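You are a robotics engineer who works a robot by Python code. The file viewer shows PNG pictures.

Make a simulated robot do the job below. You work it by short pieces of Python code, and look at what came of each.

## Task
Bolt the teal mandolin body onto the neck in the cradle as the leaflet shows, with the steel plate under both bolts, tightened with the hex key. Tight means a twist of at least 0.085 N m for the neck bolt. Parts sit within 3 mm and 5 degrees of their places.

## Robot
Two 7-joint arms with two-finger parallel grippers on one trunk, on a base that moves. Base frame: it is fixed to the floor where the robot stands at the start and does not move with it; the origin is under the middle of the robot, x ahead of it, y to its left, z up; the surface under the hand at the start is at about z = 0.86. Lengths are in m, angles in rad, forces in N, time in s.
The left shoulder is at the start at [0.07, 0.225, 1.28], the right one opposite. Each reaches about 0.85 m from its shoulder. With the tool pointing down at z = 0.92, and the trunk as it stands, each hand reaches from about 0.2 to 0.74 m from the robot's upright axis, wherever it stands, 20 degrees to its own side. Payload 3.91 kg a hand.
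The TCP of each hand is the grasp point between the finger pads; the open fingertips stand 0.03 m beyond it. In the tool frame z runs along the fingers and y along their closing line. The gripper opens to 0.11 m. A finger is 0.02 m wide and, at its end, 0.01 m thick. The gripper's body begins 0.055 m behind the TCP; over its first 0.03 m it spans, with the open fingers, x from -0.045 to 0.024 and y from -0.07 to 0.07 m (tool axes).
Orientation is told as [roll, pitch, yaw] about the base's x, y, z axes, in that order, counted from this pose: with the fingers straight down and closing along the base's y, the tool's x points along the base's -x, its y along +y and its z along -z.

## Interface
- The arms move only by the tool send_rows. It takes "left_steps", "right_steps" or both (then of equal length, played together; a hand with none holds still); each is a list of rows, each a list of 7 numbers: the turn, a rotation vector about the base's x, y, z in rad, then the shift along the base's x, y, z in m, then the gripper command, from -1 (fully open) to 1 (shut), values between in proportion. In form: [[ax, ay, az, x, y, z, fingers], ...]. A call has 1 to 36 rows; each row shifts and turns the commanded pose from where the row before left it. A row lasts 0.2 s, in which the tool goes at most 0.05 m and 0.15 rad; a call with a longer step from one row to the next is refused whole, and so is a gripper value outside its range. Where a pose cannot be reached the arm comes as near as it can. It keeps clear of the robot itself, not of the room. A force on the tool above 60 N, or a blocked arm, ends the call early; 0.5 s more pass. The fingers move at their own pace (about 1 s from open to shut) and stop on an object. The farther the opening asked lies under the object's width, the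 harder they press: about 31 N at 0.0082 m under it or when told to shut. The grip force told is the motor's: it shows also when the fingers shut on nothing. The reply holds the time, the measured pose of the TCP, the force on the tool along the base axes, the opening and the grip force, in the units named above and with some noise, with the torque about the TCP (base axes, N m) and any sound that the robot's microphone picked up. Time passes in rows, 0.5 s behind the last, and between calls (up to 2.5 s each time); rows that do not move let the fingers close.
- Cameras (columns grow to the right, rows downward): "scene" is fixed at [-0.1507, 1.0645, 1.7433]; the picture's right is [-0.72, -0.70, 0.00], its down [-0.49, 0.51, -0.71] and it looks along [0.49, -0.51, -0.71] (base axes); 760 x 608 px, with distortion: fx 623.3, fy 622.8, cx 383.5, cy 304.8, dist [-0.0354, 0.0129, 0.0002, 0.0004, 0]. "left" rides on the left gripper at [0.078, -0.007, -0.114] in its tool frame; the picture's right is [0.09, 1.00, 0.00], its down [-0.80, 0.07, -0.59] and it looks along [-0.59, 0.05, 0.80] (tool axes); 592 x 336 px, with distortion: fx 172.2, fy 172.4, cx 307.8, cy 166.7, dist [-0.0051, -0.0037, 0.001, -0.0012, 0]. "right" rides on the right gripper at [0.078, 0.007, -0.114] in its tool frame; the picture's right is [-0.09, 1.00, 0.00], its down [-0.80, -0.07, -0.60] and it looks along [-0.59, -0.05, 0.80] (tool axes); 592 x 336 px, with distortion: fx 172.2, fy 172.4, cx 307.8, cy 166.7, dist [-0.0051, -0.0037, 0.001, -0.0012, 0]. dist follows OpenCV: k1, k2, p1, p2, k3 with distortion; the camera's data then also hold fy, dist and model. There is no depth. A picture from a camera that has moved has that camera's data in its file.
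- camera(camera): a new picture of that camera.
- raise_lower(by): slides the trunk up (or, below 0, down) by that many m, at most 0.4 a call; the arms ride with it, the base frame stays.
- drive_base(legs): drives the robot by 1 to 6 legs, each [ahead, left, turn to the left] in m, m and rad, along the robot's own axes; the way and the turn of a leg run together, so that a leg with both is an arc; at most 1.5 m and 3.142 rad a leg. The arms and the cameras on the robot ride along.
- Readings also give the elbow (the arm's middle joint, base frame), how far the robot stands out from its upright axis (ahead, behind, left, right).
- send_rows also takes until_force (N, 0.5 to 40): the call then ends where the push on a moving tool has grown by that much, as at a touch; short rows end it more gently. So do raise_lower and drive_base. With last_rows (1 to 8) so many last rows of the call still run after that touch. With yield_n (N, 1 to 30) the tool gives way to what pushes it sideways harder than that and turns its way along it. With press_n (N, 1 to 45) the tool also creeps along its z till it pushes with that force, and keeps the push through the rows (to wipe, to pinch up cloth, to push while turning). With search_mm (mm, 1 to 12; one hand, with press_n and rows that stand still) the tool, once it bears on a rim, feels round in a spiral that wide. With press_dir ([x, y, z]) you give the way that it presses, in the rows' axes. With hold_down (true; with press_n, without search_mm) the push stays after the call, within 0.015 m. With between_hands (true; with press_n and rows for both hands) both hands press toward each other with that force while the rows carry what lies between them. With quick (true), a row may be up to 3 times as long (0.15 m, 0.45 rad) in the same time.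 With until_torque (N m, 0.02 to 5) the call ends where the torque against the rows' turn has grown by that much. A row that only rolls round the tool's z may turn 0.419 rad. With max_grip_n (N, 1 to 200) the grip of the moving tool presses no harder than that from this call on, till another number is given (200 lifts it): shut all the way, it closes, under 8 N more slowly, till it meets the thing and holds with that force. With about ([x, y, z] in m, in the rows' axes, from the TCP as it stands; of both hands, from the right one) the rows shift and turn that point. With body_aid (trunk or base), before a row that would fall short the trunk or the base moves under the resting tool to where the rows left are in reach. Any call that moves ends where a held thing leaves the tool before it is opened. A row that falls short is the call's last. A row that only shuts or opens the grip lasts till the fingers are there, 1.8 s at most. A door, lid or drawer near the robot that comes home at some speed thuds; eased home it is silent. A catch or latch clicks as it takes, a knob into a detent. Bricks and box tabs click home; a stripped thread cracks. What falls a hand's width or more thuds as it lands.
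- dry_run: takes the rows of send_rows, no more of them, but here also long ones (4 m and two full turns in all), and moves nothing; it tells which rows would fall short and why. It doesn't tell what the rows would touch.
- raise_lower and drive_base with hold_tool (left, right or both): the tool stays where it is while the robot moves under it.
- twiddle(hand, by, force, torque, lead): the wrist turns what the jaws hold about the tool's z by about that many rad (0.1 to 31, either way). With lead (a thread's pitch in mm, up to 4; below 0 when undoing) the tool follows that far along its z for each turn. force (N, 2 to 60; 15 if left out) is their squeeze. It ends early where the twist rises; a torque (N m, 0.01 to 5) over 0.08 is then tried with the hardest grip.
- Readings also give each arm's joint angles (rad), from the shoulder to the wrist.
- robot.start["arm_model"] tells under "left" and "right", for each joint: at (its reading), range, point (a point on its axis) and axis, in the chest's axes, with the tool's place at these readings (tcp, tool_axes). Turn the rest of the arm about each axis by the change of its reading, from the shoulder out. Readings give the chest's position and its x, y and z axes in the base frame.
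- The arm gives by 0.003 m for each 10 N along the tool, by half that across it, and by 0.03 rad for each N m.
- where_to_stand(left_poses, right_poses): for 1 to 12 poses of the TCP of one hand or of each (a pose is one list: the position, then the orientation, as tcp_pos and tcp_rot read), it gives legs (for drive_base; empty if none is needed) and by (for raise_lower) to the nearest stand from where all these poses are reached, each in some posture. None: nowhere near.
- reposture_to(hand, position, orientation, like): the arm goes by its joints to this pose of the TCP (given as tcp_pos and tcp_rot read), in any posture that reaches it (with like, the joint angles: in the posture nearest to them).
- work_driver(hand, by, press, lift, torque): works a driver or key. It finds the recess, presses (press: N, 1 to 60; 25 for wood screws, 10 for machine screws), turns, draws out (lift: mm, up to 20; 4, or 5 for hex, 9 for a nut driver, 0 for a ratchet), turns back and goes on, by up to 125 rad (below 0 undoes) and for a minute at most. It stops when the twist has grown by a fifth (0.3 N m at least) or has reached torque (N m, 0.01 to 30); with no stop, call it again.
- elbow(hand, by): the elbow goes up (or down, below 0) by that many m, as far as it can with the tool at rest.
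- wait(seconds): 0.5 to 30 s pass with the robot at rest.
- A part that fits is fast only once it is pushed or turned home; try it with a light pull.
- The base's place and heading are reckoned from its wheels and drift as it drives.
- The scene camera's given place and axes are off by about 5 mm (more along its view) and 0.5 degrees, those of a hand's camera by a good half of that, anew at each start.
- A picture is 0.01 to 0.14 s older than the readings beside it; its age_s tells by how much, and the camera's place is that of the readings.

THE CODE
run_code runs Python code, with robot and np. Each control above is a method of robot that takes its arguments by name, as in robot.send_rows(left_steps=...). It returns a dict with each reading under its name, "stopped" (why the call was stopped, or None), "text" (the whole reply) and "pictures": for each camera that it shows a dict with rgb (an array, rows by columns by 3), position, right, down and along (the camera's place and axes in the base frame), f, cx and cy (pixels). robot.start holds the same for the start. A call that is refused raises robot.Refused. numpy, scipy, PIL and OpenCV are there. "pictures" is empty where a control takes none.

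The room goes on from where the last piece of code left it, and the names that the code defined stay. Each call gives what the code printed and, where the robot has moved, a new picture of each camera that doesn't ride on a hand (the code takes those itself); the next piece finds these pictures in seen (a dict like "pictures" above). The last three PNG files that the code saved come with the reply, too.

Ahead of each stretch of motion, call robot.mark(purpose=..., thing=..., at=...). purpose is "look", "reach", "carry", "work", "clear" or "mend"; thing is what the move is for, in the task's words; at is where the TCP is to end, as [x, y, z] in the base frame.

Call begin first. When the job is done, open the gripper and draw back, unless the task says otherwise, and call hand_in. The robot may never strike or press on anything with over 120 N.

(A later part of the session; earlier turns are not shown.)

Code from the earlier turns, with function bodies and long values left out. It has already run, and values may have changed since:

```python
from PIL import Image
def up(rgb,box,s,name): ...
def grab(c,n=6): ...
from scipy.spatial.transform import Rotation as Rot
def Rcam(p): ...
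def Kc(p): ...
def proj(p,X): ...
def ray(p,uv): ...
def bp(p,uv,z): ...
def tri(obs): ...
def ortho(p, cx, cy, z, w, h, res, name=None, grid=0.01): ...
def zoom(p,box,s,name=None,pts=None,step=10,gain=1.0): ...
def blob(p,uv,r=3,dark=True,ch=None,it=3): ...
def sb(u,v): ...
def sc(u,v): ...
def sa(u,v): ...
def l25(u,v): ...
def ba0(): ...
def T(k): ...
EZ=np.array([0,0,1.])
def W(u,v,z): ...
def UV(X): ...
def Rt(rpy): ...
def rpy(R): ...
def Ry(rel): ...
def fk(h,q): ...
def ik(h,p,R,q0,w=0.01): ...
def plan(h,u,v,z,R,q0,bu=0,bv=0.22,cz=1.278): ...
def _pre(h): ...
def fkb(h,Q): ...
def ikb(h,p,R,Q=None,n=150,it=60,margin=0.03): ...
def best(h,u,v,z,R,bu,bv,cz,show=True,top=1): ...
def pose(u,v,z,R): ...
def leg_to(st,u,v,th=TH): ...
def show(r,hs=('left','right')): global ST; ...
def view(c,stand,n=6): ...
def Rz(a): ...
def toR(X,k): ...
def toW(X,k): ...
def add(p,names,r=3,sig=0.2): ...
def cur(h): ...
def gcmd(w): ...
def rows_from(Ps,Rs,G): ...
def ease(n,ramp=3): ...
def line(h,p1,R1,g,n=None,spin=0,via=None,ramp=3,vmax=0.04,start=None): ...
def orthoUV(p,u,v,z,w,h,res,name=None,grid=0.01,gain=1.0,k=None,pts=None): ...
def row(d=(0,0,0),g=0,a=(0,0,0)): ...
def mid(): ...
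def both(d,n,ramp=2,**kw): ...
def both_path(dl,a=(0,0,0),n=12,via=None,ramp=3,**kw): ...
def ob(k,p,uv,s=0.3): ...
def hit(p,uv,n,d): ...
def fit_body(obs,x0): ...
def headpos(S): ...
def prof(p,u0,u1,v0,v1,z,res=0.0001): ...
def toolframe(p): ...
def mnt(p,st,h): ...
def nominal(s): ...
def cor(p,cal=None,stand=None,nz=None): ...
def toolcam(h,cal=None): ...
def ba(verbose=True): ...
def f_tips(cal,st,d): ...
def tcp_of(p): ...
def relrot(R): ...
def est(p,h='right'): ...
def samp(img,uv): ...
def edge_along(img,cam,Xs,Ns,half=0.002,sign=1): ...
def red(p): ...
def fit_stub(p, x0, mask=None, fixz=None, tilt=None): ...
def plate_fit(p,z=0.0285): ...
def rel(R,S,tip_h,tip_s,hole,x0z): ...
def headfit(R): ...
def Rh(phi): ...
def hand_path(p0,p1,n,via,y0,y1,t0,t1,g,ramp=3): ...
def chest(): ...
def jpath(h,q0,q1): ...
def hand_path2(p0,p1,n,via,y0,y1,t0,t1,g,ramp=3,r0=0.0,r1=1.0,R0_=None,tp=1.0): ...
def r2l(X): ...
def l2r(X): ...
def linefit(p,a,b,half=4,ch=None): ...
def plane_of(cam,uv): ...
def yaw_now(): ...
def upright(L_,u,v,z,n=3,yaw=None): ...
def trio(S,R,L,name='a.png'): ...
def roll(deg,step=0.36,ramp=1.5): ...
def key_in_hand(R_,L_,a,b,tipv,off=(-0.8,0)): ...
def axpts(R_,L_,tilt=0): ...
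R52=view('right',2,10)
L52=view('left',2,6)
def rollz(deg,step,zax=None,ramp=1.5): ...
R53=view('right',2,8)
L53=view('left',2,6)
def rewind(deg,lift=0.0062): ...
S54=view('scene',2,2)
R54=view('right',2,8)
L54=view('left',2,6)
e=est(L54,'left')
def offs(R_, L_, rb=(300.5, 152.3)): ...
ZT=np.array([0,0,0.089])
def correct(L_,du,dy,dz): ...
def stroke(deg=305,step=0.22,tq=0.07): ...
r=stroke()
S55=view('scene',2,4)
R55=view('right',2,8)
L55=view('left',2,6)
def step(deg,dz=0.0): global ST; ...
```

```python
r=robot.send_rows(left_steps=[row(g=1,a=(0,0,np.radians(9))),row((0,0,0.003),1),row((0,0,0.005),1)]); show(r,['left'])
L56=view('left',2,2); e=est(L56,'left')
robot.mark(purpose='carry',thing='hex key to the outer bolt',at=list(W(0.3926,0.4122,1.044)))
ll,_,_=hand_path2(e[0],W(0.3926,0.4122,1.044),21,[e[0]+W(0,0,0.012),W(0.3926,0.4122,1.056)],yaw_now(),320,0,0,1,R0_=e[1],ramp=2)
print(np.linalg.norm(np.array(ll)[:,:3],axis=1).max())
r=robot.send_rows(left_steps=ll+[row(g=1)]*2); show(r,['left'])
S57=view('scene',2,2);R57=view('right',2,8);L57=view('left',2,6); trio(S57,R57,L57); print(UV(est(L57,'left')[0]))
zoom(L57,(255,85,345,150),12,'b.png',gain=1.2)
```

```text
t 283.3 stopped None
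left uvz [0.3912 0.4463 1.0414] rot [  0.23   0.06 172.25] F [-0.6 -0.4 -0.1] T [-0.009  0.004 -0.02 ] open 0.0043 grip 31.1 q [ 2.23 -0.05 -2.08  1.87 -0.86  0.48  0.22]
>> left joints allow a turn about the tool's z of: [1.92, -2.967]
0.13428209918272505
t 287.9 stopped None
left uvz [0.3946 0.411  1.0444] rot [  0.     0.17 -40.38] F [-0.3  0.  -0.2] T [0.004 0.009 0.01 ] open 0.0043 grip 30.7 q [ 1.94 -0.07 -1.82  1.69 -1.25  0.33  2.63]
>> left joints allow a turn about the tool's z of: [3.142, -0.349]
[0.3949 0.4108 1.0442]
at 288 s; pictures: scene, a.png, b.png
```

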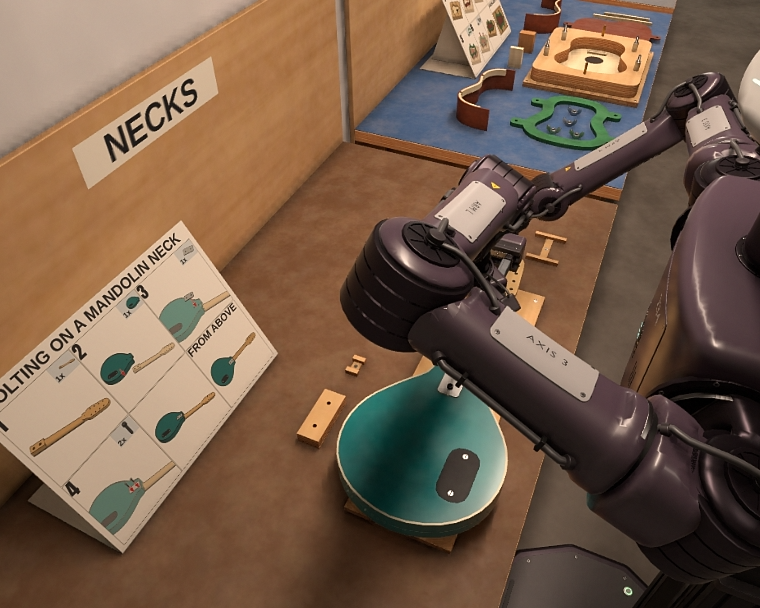

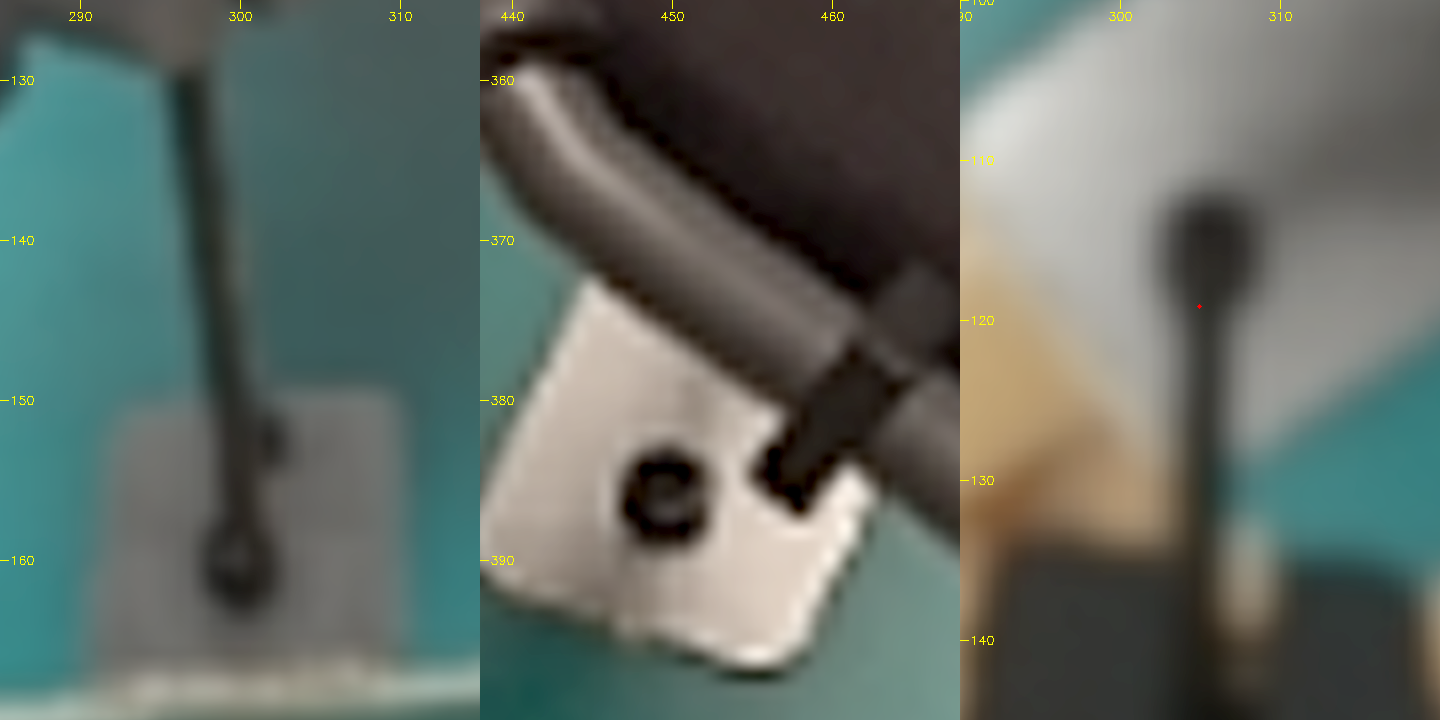

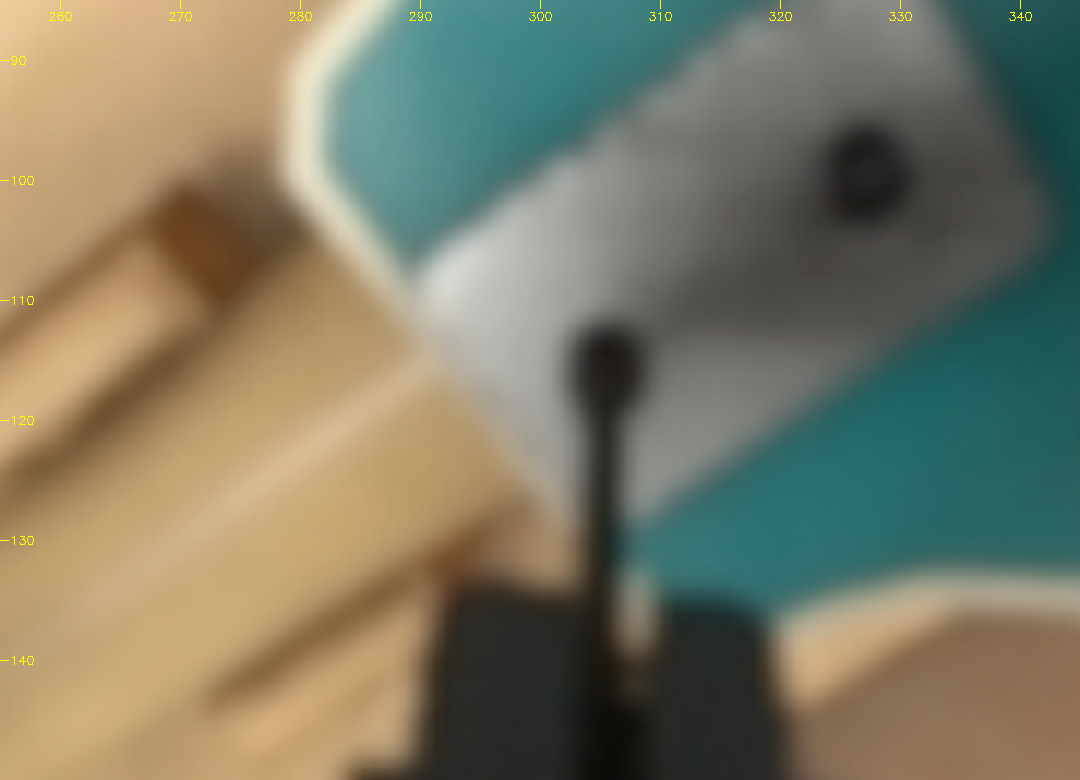

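```python
robot.mark(purpose='work',thing='outer bolt with the hex key',at=list(W(0.3926,0.4122,1.036)))
def offs2(R_,L_,vb=160.5):
    l=linefit(R_,(297.2,134),(298.7,147),half=3.5); c=np.polyfit(l[:,1],l[:,0],1)
    g_=R_['rgb'].astype(float).mean(2); t=np.linspace(294.5,305.5,56); q=np.mean([samp(g_,np.c_[t,np.full(56,v)]) for v in (vb,vb+1)],0)
    q=q-np.interp(t,[t[2],t[-3]],[q[:5].mean(),q[-5:].mean()]); k=q<0.4*q.min(); ubr=(t[k].min()+t[k].max())/2
    du=(ubr-(np.polyval(c,l[:,1].mean())+0.134*(vb+0.5-l[:,1].mean())))*0.0017
    g_=L_['rgb'].astype(float).mean(2); t=np.linspace(296,315,96); q=np.mean([samp(g_,np.c_[t,np.full(96,v)]) for v in (115,116,117)],0)
    q=q-np.interp(t,[t[3],t[-4]],[q[:7].mean(),q[-7:].mean()]); w_=np.clip(-q+0.35*q.min(),0,None); ub=(w_*t).sum()/w_.sum(); dy=(ub-305.5)*0.00125
    tt=np.linspace(106,120,141); q=samp(g_,np.c_[np.full(141,ub),tt]); top=tt[np.argmin(np.gradient(q))]
    print('du mm %.2f dy mm %.2f'%(du*1e3,dy*1e3),'bolt',round(ubr,2),'top row %.1f'%top); return du,dy
offs2(R57,L57)
r=correct(L57,-0.001,0.0,-0.0015); show(r,['left'])
R58=view('right',2,8);L58=view('left',2,6); trio(S57,R58,L58); offs2(R58,L58); offs2(R54,L54)
```

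```text
du mm -1.49 dy mm 0.11 bolt 300.0 top row 111.9
correct mm -1.0 0.85 tilt [-0.1224 -0.0386 -0.0275]
t 288.4 stopped None
left uvz [0.3932 0.4129 1.0421] rot [  0.     0.17 -40.38] F [-0.3  0.3 -0.8] T [0.029 0.021 0.01 ] open 0.0043 grip 30.9 q [ 1.94 -0.07 -1.82  1.7  -1.25  0.33  2.63]
>> left joints allow a turn about the tool's z of: [3.142, -0.349]
du mm -0.67 dy mm -0.15 bolt 300.1 top row 113.4
du mm -2.26 dy mm 0.44 bolt 300.1 top row 115.1
at 288 s; pictures: scene, a.png
```

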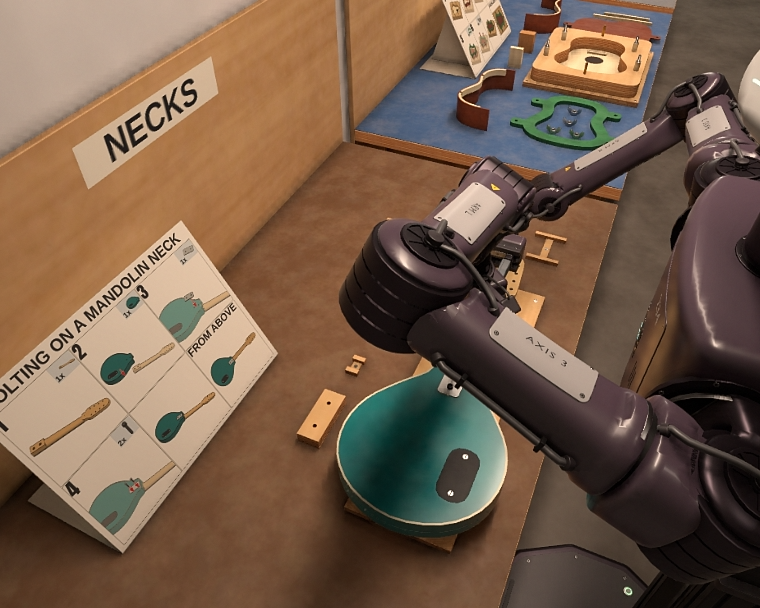

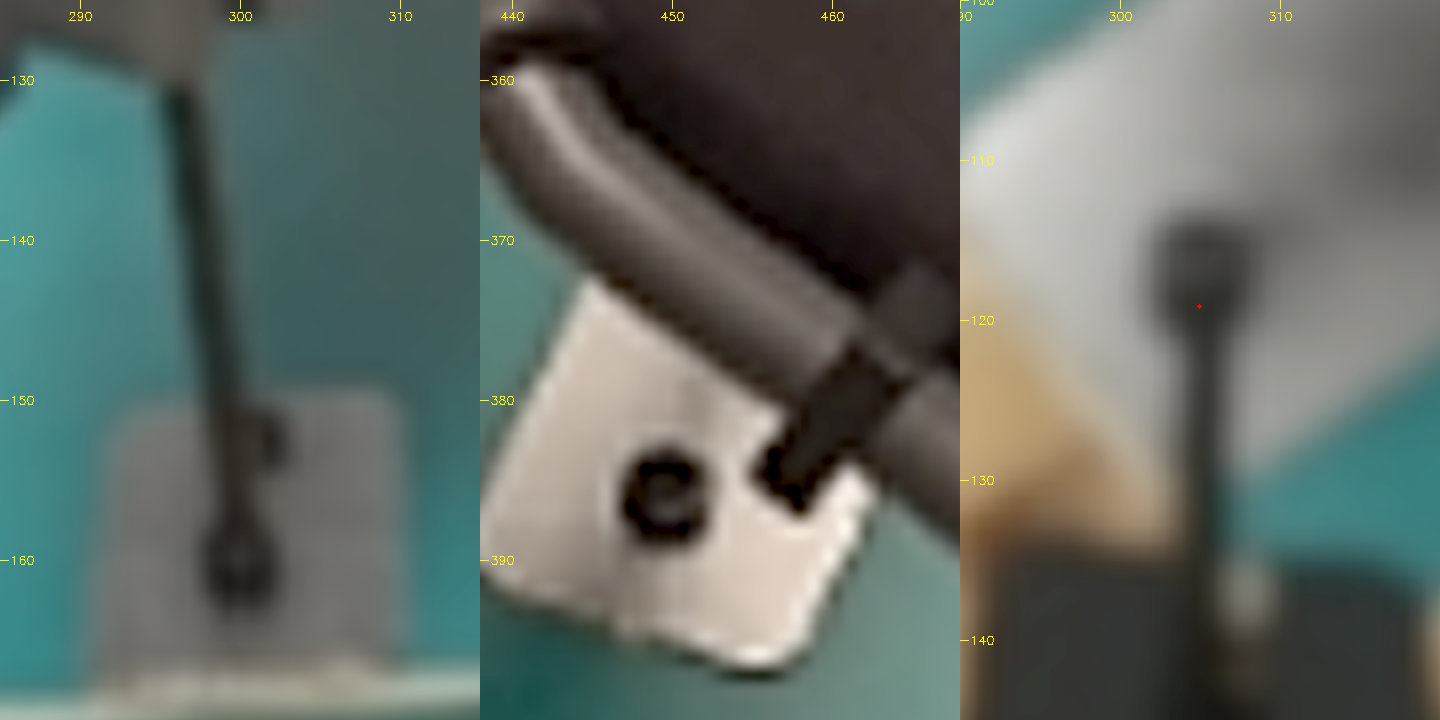

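```python
r=robot.send_rows(left_steps=[row(g=1)]*2+[row(g=1,a=(0,0,np.radians(-6.5)))]*10,press_n=5,until_torque=0.08); show(r,['left'])
L59=view('left',2,4);R59=view('right',2,6); z=est(L59,'left')[0][2]; print(z); offs2(R59,L59)
if z<1.0392 and not r['stopped']:
    r=robot.send_rows(left_steps=rollz(-240,0.22,EZ),press_n=5,until_torque=0.07); show(r,['left'])
S60=view('scene',2,4);R60=view('right',2,8);L60=view('left',2,6); trio(S60,R60,L60); offs2(R60,L60); print(UV(est(L60,'left')[0]))
```

```text
t 291.2 stopped None
left uvz [0.3922 0.4123 1.0389] rot [   0.06   -0.23 -104.95] F [ 0.5 -0.1  3.8] T [ 0.012 -0.026 -0.01 ] open 0.0043 grip 31.1 q [ 2.04 -0.09 -1.92  1.73 -1.1   0.39  1.57]
>> left joints allow a turn about the tool's z of: [2.269, -1.571]
1.0387929932538227
du mm 0.22 dy mm -0.33 bolt 300.0 top row 114.7
t 295.9 stopped None
left uvz [0.3933 0.4121 1.0382] rot [ 0.23  0.11 15.02] F [-0.7  0.7  4.9] T [0.005 0.041 0.   ] open 0.0043 grip 31.0 q [ 2.38 -0.25 -2.22  1.8  -0.56  0.6  -2.36]
>> left joints allow a turn about the tool's z of: [0.0, -5.76]
du mm -0.06 dy mm -0.11 bolt 300.1 top row 114.5
[0.3929 0.4119 1.0386]
at 296 s; pictures: scene, a.png
```

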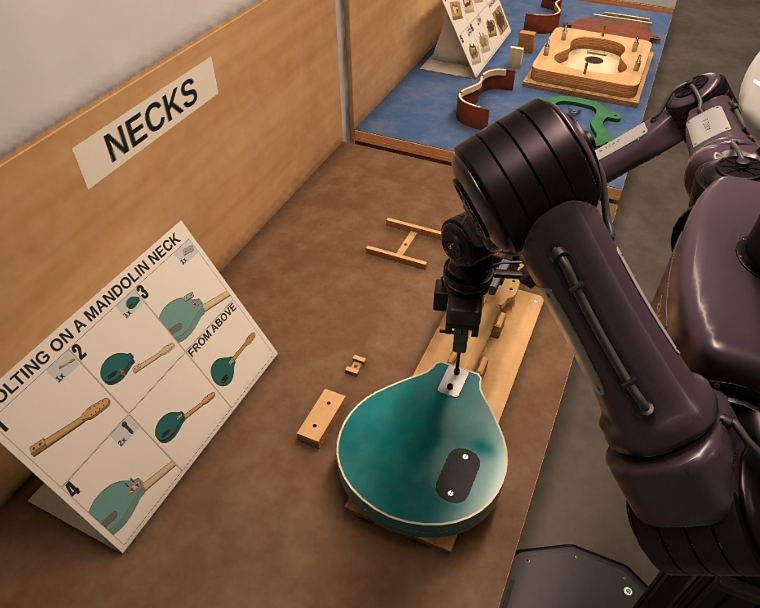

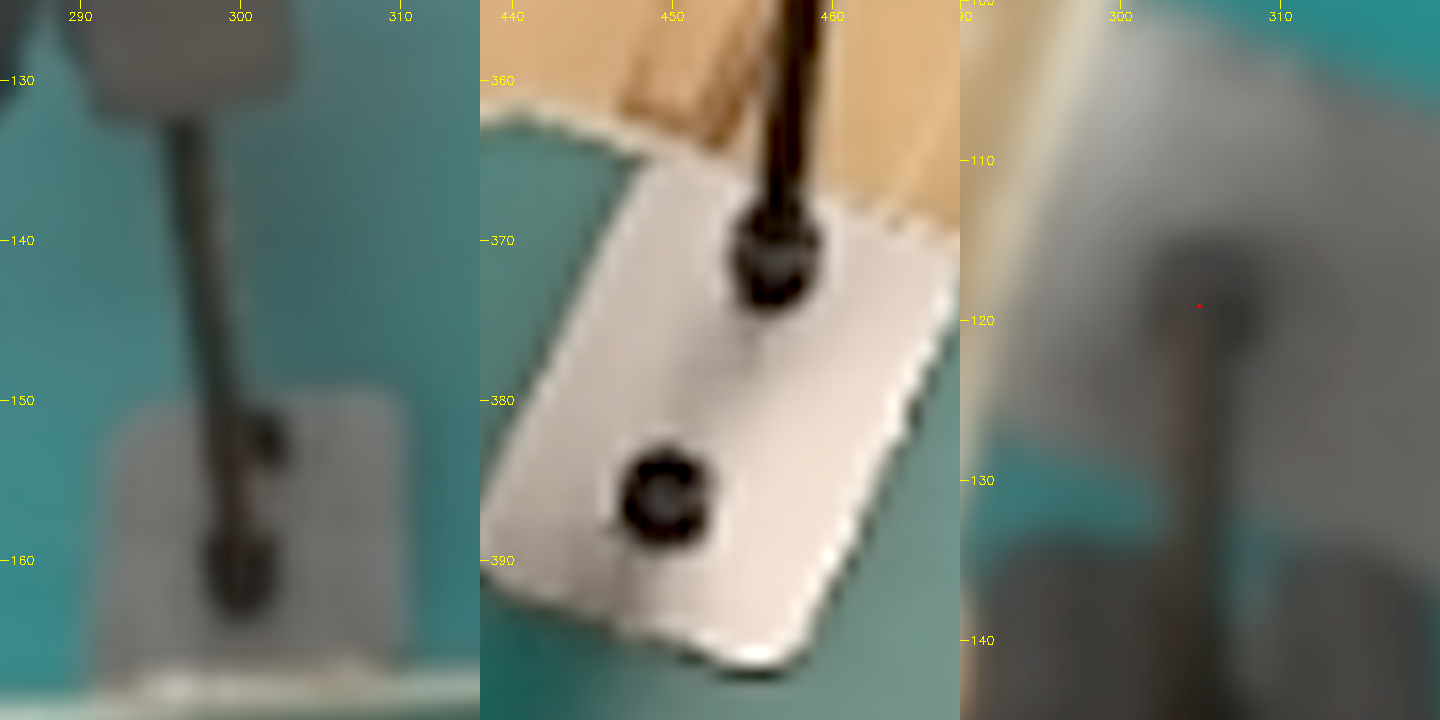

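```python
def rewind(deg,lift=0.0062):
    return robot.send_rows(left_steps=[row((0,0,lift*0.5),1),row((0,0,lift*0.5),1)]+rollz(deg,0.38,EZ)+[row(g=1)])
def cycle():
    r=rewind(305); show(r,['left'])
    R_=view('right',2,8);L_=view('left',2,6); du,dy=offs2(R_,L_); du+=0.0002; dy+=0.0001
    if abs(du)>0.002 or abs(dy)>0.002: trio(S60,R_,L_); return False
    r=correct(L_,du*0.8,dy*0.8,-0.001); show(r,['left'])
    r=stroke(); show(r,['left'])
    S_=view('scene',2,4);R_=view('right',2,6);L_=view('left',2,4); trio(S_,R_,L_); offs2(R_,L_); print(UV(est(L_,'left')[0]))
    return not r['stopped']
ok=cycle()
```

```text
t 299.9 stopped None
left uvz [0.3934 0.4129 1.043 ] rot [ -0.06   0.   -40.1 ] F [ 0.3 -0.1 -0.1] T [ 0.006 -0.013  0.02 ] open 0.0043 grip 31.1 q [ 1.93 -0.06 -1.82  1.7  -1.25  0.32  2.64]
>> left joints allow a turn about the tool's z of: [3.142, -0.349]
du mm -0.81 dy mm -0.64 bolt 299.9 top row 113.4
correct mm -0.49 -0.15 tilt [ 0.0937 -0.0234 -0.0941]
t 300.4 stopped None
left uvz [0.393  0.4132 1.041 ] rot [ -0.17  -0.   -40.32] F [-0.5 -0.6  0.5] T [ 0.032 -0.001 -0.02 ] open 0.0043 grip 30.6 q [ 1.93 -0.06 -1.82  1.7  -1.25  0.32  2.64]
>> left joints allow a turn about the tool's z of: [3.142, -0.349]
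t 306.9 stopped None
left uvz [0.393  0.4128 1.0384] rot [ 0.17 -0.23 14.91] F [-0.4  0.   3.8] T [-0.054 -0.001  0.02 ] open 0.0043 grip 30.9 q [ 2.39 -0.26 -2.22  1.8  -0.56  0.59 -2.35]
>> left joints allow a turn about the tool's z of: [0.0, -5.76]
du mm 0.21 dy mm -0.35 bolt 300.1 top row 114.4
[0.3929 0.4122 1.0378]
at 307 s; pictures: scene, a.png
```

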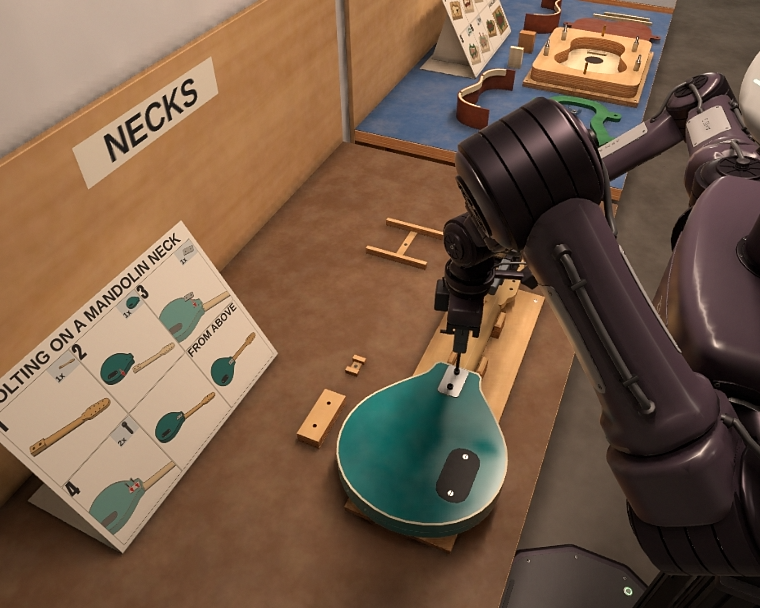

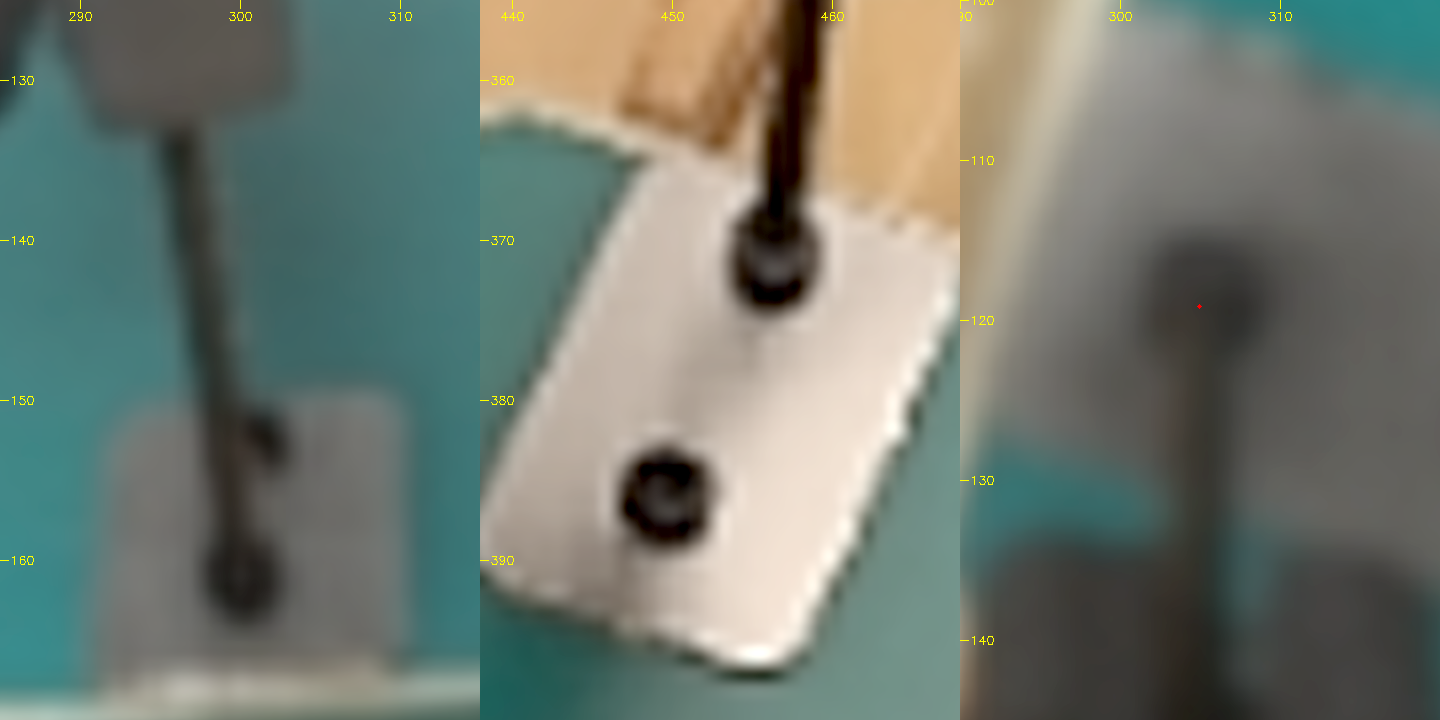

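```python
for i in range(3):
    ok=cycle()
    if not ok: break
```

```text
t 311.2 stopped None
left uvz [0.3927 0.414  1.0421] rot [ -0.11  -0.11 -40.21] F [ 0.7 -0.6  0.4] T [0.011 0.028 0.01 ] open 0.0043 grip 30.8 q [ 1.95 -0.06 -1.83  1.71 -1.23  0.33  2.65]
>> left joints allow a turn about the tool's z of: [2.967, -0.349]
du mm 0.14 dy mm -0.36 bolt 300.0 top row 113.9
correct mm 0.27 -0.5 tilt [ 0.1678  0.1201 -0.0199]
t 311.6 stopped None
left uvz [0.3913 0.413  1.0408] rot [ -0.06  -0.06 -40.32] F [ 0.5  0.4 -0.3] T [-0.026 -0.012 -0.02 ] open 0.0043 grip 30.7 q [ 1.95 -0.07 -1.83  1.71 -1.23  0.33  2.65]
>> left joints allow a turn about the tool's z of: [2.967, -0.349]
t 318.0 stopped None
left uvz [0.3922 0.4123 1.0368] rot [ 0.06 -0.52 15.08] F [0.2 0.2 4. ] T [ 0.009 -0.089  0.   ] open 0.0043 grip 30.9 q [ 2.39 -0.26 -2.22  1.8  -0.55  0.58 -2.35]
>> left joints allow a turn about the tool's z of: [0.0, -5.76]
du mm 0.22 dy mm -0.36 bolt 300.0 top row 114.5
[0.3921 0.4127 1.0362]
t 322.0 stopped None
left uvz [0.3922 0.4131 1.0404] rot [  0.06   0.23 -40.15] F [-0.   0.2  0.1] T [-0.028  0.011  0.01 ] open 0.0043 grip 30.9 q [ 1.95 -0.07 -1.84  1.7  -1.23  0.34  2.65]
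>> left joints allow a turn about the tool's z of: [2.967, -0.349]
du mm 0.56 dy mm 0.42 bolt 300.0 top row 114.2
correct mm 0.61 0.03 tilt [-0.1447 -0.1511  0.0055]
t 322.5 stopped None
left uvz [0.3932 0.4131 1.0407] rot [ -0.    -0.06 -40.15] F [ 0.7 -0.5  0.2] T [-0.009  0.004  0.03 ] open 0.0043 grip 31.8 q [ 1.95 -0.07 -1.84  1.71 -1.23  0.33  2.65]
>> left joints allow a turn about the tool's z of: [2.967, -0.349]
t 328.9 stopped stopped in row 30 (left hand): the arm was blocked (arm near the robot's body); the commanded pose is now the measured one
left uvz [0.3927 0.4129 1.0367] rot [ 0.4   0.   33.47] F [-0.5  0.1  0.8] T [0.006 0.073 0.05 ] open 0.0043 grip 31.3 q [ 2.38 -0.26 -2.22  1.79 -0.55  0.59 -2.04]
>> left joints allow a turn about the tool's z of: [0.0, -5.411]
>> stops so far: 1
>> stopped in row 30 (left hand): the arm was blocked (arm near the robot's body); the commanded pose is now the measured one
du mm -0.21 dy mm 0.17 bolt 300.0 top row 113.8
[0.3929 0.4132 1.036 ]
at 329 s; pictures: scene, a.png
```

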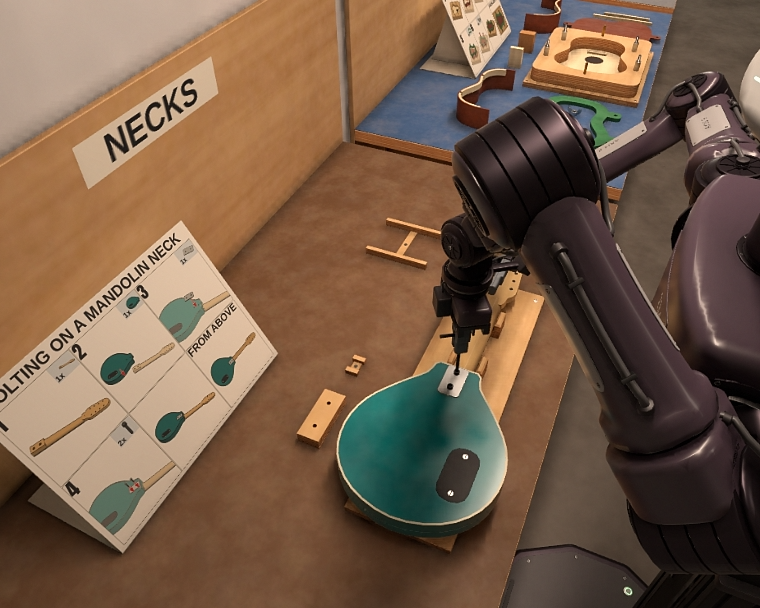

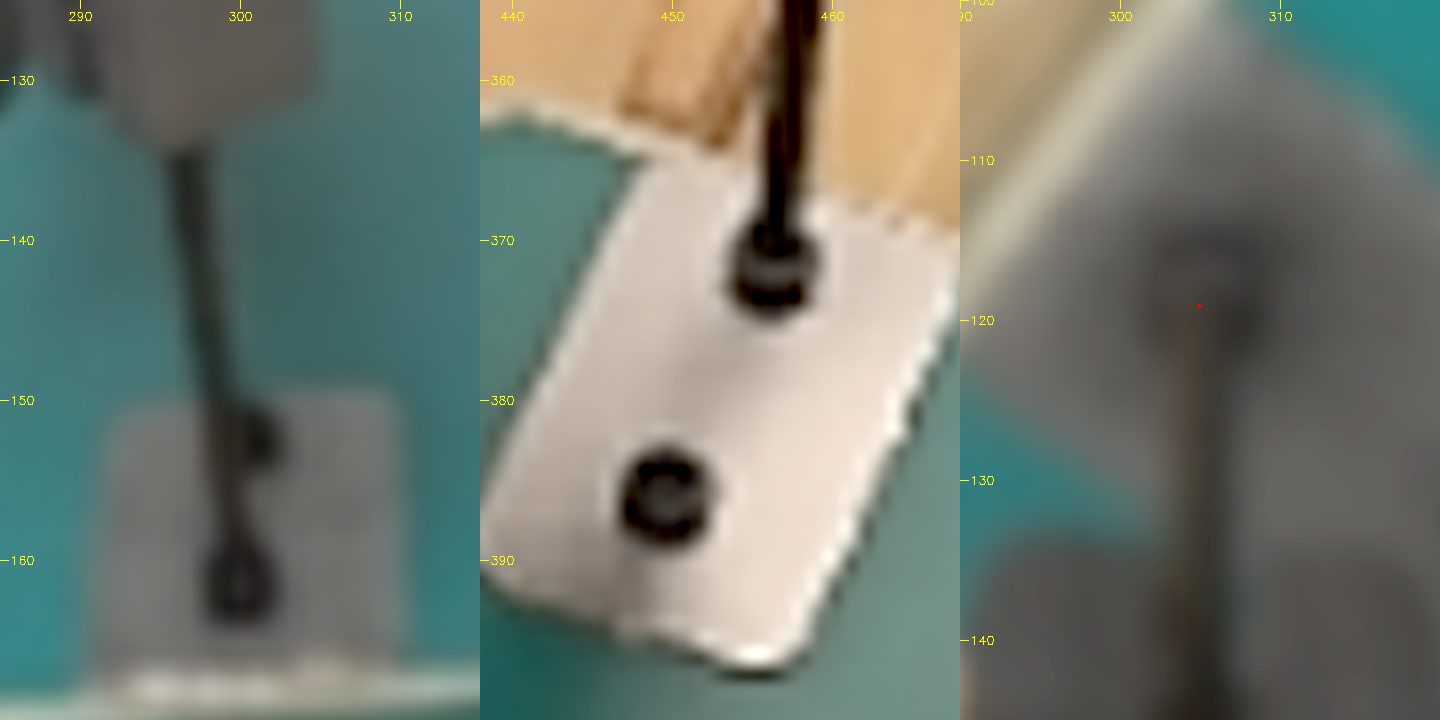

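```python
r=rewind(245,lift=0.005); show(r,['left'])
R_=view('right',2,8);L_=view('left',2,6); du,dy=offs2(R_,L_); du+=0.0002; dy+=0.0001
e=est(L_,'left'); print(UV(e[0]),UV(e[0]+e[1]@ZT)); trio(view('scene',2,3),R_,L_)
```

```text
t 332.5 stopped None
left uvz [0.3943 0.412  1.0409] rot [  0.06   0.11 -81.52] F [ 0.9 -0.4  0.6] T [ 0.009 -0.004  0.03 ] open 0.0043 grip 31.0 q [ 1.92 -0.07 -1.82  1.69 -1.25  0.31  1.91]
>> left joints allow a turn about the tool's z of: [3.142, -1.047]
>> stops so far: 1
du mm -1.17 dy mm -1.13 bolt 300.1 top row 113.2
[0.3941 0.4121 1.0407] [0.3941 0.4121 0.9517]
at 333 s; pictures: scene, a.png
```

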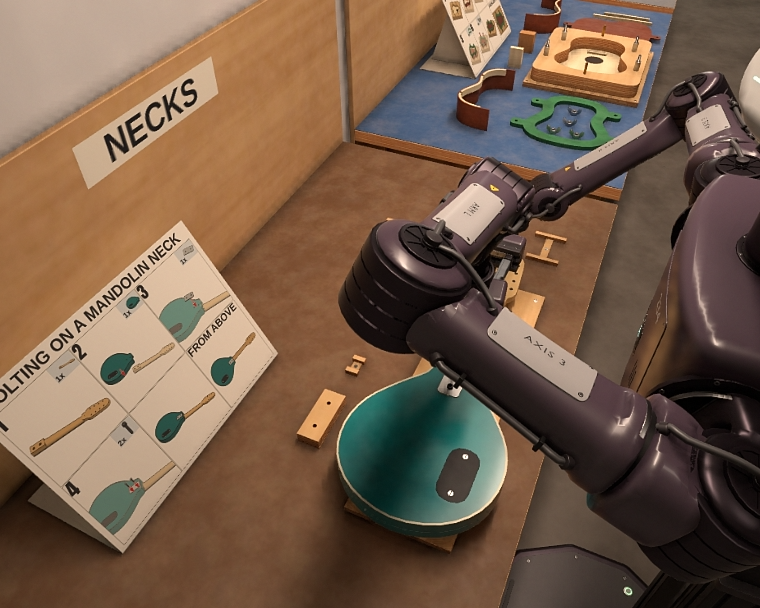

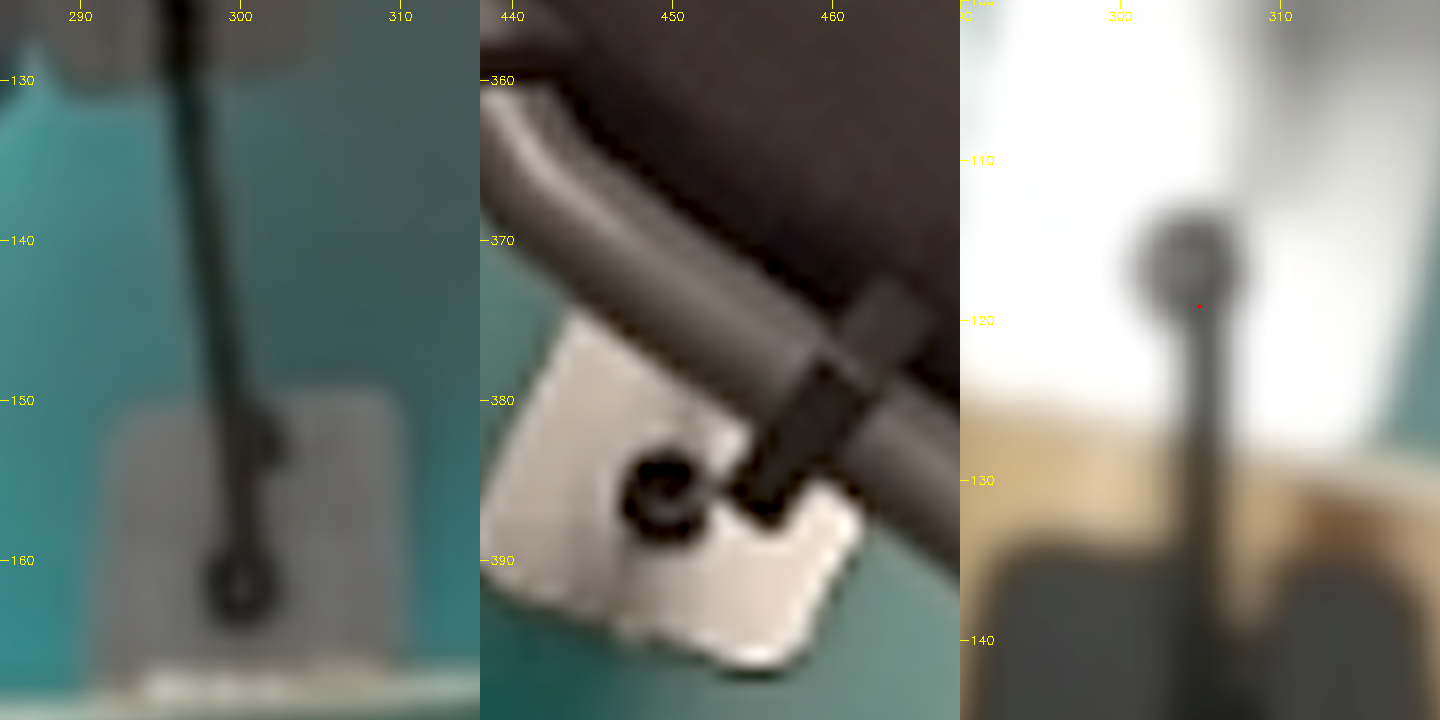

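```python
r=robot.send_rows(left_steps=[row((-0.001,0.0005,-0.0012),1)]); show(r,['left'])
R_=view('right',2,6);L_=view('left',2,4); offs2(R_,L_)
r=stroke(200,0.18); show(r,['left'])
S_=view('scene',2,4);R_=view('right',2,6);L_=view('left',2,4); trio(S_,R_,L_); offs2(R_,L_); print(UV(est(L_,'left')[0]))
```

```text
t 333.3 stopped None
left uvz [0.392  0.4125 1.0396] rot [  0.     0.17 -81.63] F [ 0.3 -0.2 -0.6] T [0.013 0.006 0.   ] open 0.0043 grip 31.5 q [ 1.92 -0.07 -1.82  1.7  -1.25  0.31  1.91]
>> left joints allow a turn about the tool's z of: [3.142, -1.047]
>> stops so far: 1
du mm -0.11 dy mm -0.28 bolt 300.1 top row 114.0
t 338.5 stopped None
left uvz [0.3922 0.413  1.0362] rot [ 0.23 -0.52 78.45] F [0.6 1.4 4.2] T [ 0.071 -0.037  0.04 ] open 0.0043 grip 30.7 q [ 2.33 -0.24 -2.18  1.78 -0.64  0.57 -1.29]
>> left joints allow a turn about the tool's z of: [0.0, -4.538]
>> stops so far: 1
du mm 0.78 dy mm -1.30 bolt 300.2 top row 111.8
[0.3916 0.4121 1.0356]
at 339 s; pictures: scene, a.png
```

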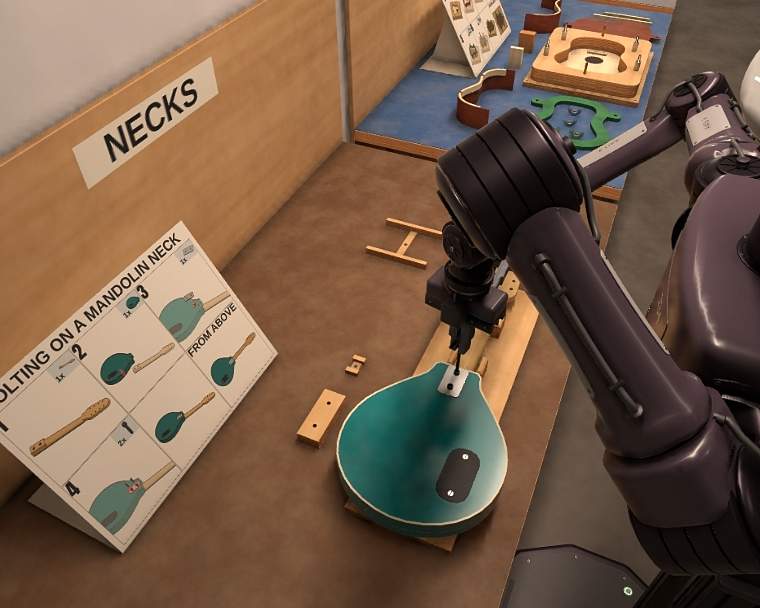

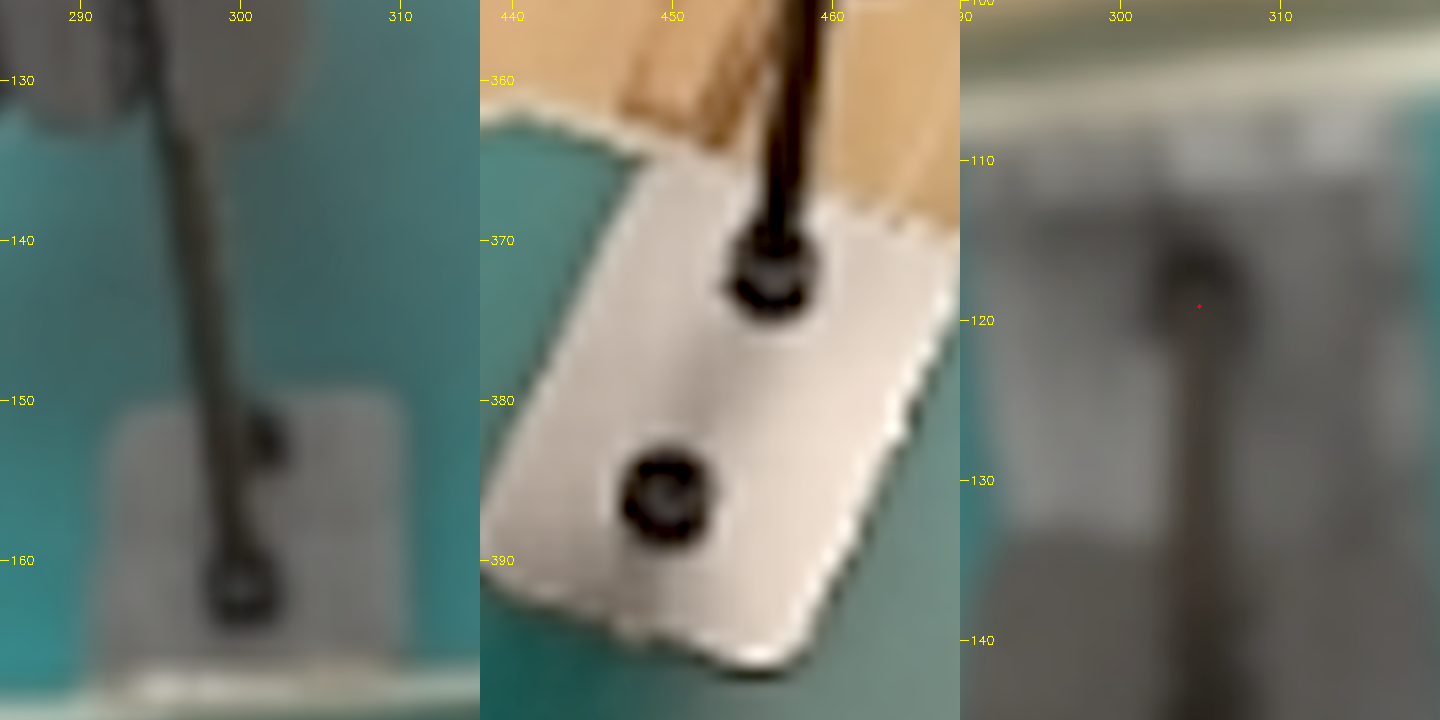

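```python
import inspect
print(ST["left joints allow a turn about the tool's z of"]); show(ST)
S=view('scene',2,4);R=view('right',2,4);L=view('left',2,4)
trio(S,R,L)
Image.fromarray(S['rgb'].astype(np.uint8)).save('b.png')
Image.fromarray(zoom(R,(200,40,420,220),4)).save('c.png')
for d in (-10,-20,-30,-45,-60):
    print(d, robot.dry_run(left_steps=rollz(d,0.1,EZ))['text'][:400])
```

```text
[0.0, -4.538]
t 338.5 stopped None
left uvz [0.3922 0.413  1.0362] rot [ 0.23 -0.52 78.45] F [0.6 1.4 4.2] T [ 0.071 -0.037  0.04 ] open 0.0043 grip 30.7 q [ 2.33 -0.24 -2.18  1.78 -0.64  0.57 -1.29]
right uvz [0.4139 0.2758 1.0426] rot [-108.69   89.73  161.14] F [0.  0.1 0.2] T [-0.006  0.013  0.02 ] open 0.0594 grip 0.1 q [ 1.42  1.45 -2.14  1.81  0.2   1.22 -2.1 ]
>> left joints allow a turn about the tool's z of: [0.0, -4.538]
>> stops so far: 1
-10 every row is in reach
-20 every row is in reach
-30 every row is in reach
-45 every row is in reach
-60 every row is in reach
at 339 s; pictures: scene, a.png, b.png, c.png
```

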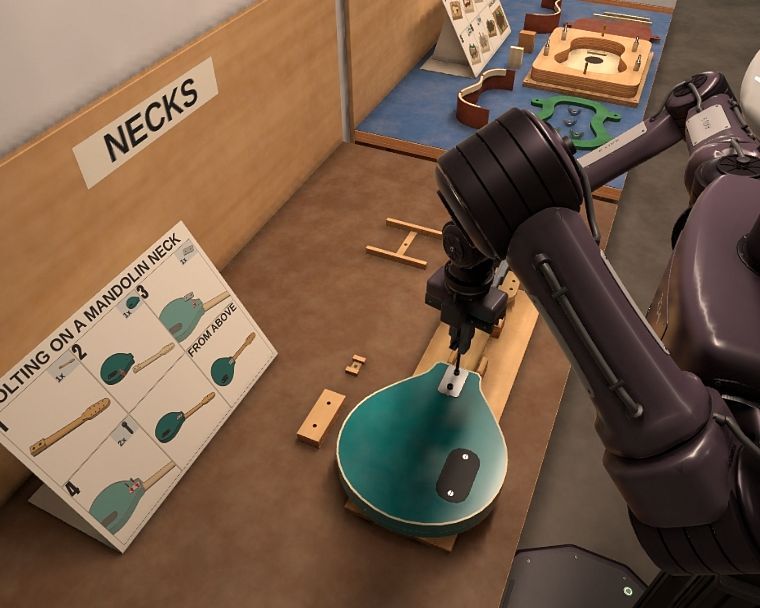

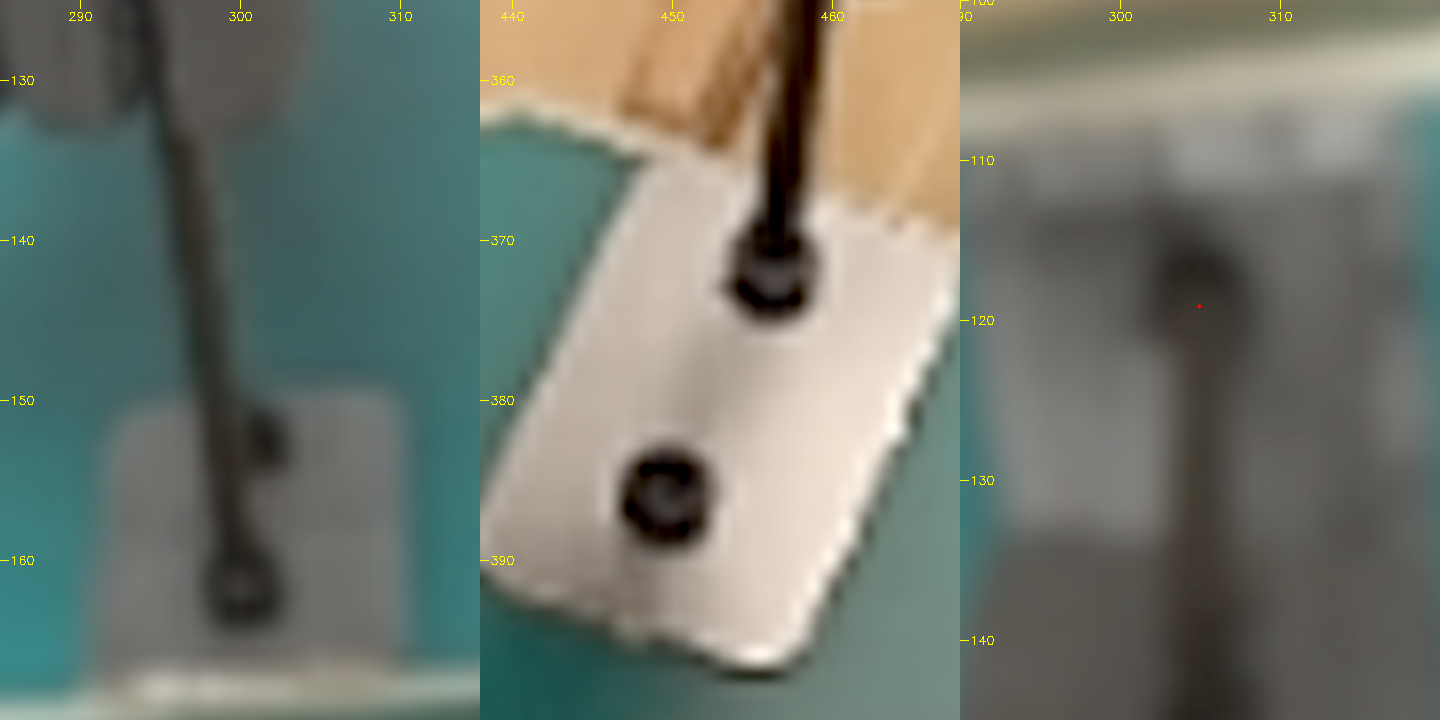

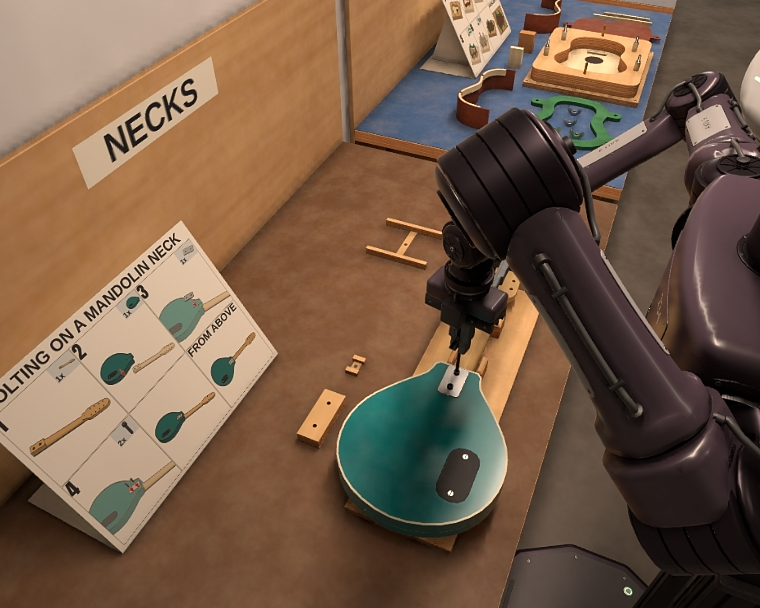

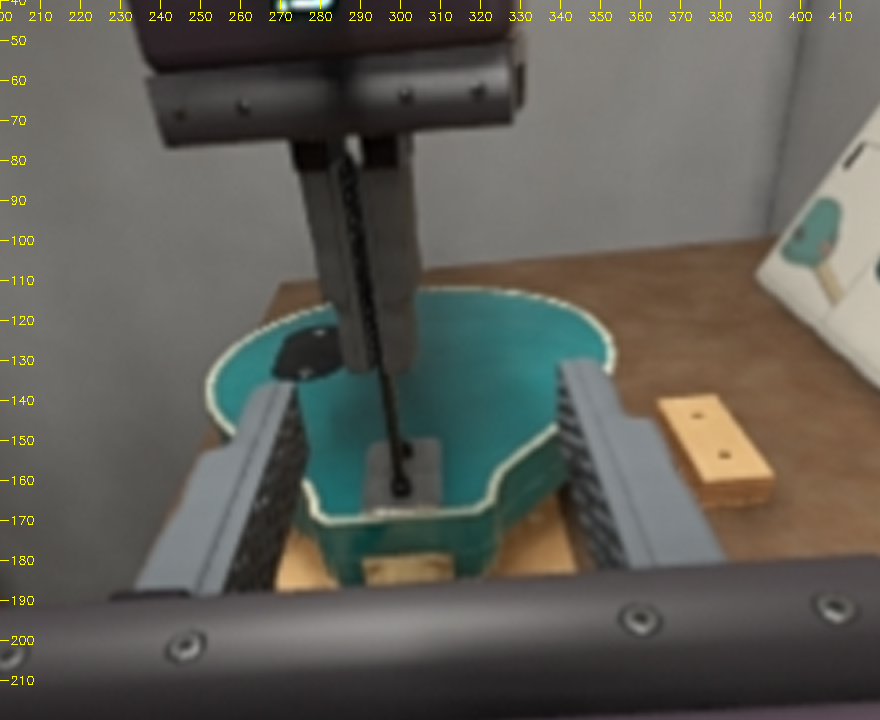

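```python
robot.mark(purpose='work',thing='outer neck bolt with the hex key',at=list(map(float,W(0.3925,0.4127,1.035))))
r=rewind(245,0.0055); show(r,['left'])
S=view('scene',2,4);R=view('right',2,4);L=view('left',2,4)
trio(S,R,L); du,dy=offs2(R,L)
print(UV(est(L,'left')[0]))
```

```text
t 342.4 stopped None
left uvz [0.3928 0.411  1.0396] rot [  0.17   0.11 -36.49] F [ 0.1 -0.3  0.4] T [ 0.008 -0.035 -0.02 ] open 0.0043 grip 31.7 q [ 1.92 -0.07 -1.82  1.69 -1.25  0.31  2.7 ]
>> left joints allow a turn about the tool's z of: [3.142, -0.349]
>> stops so far: 1
du mm 0.18 dy mm 0.46 bolt 300.0 top row 113.8
[0.3928 0.4105 1.0394]
at 342 s; pictures: scene, a.png
```

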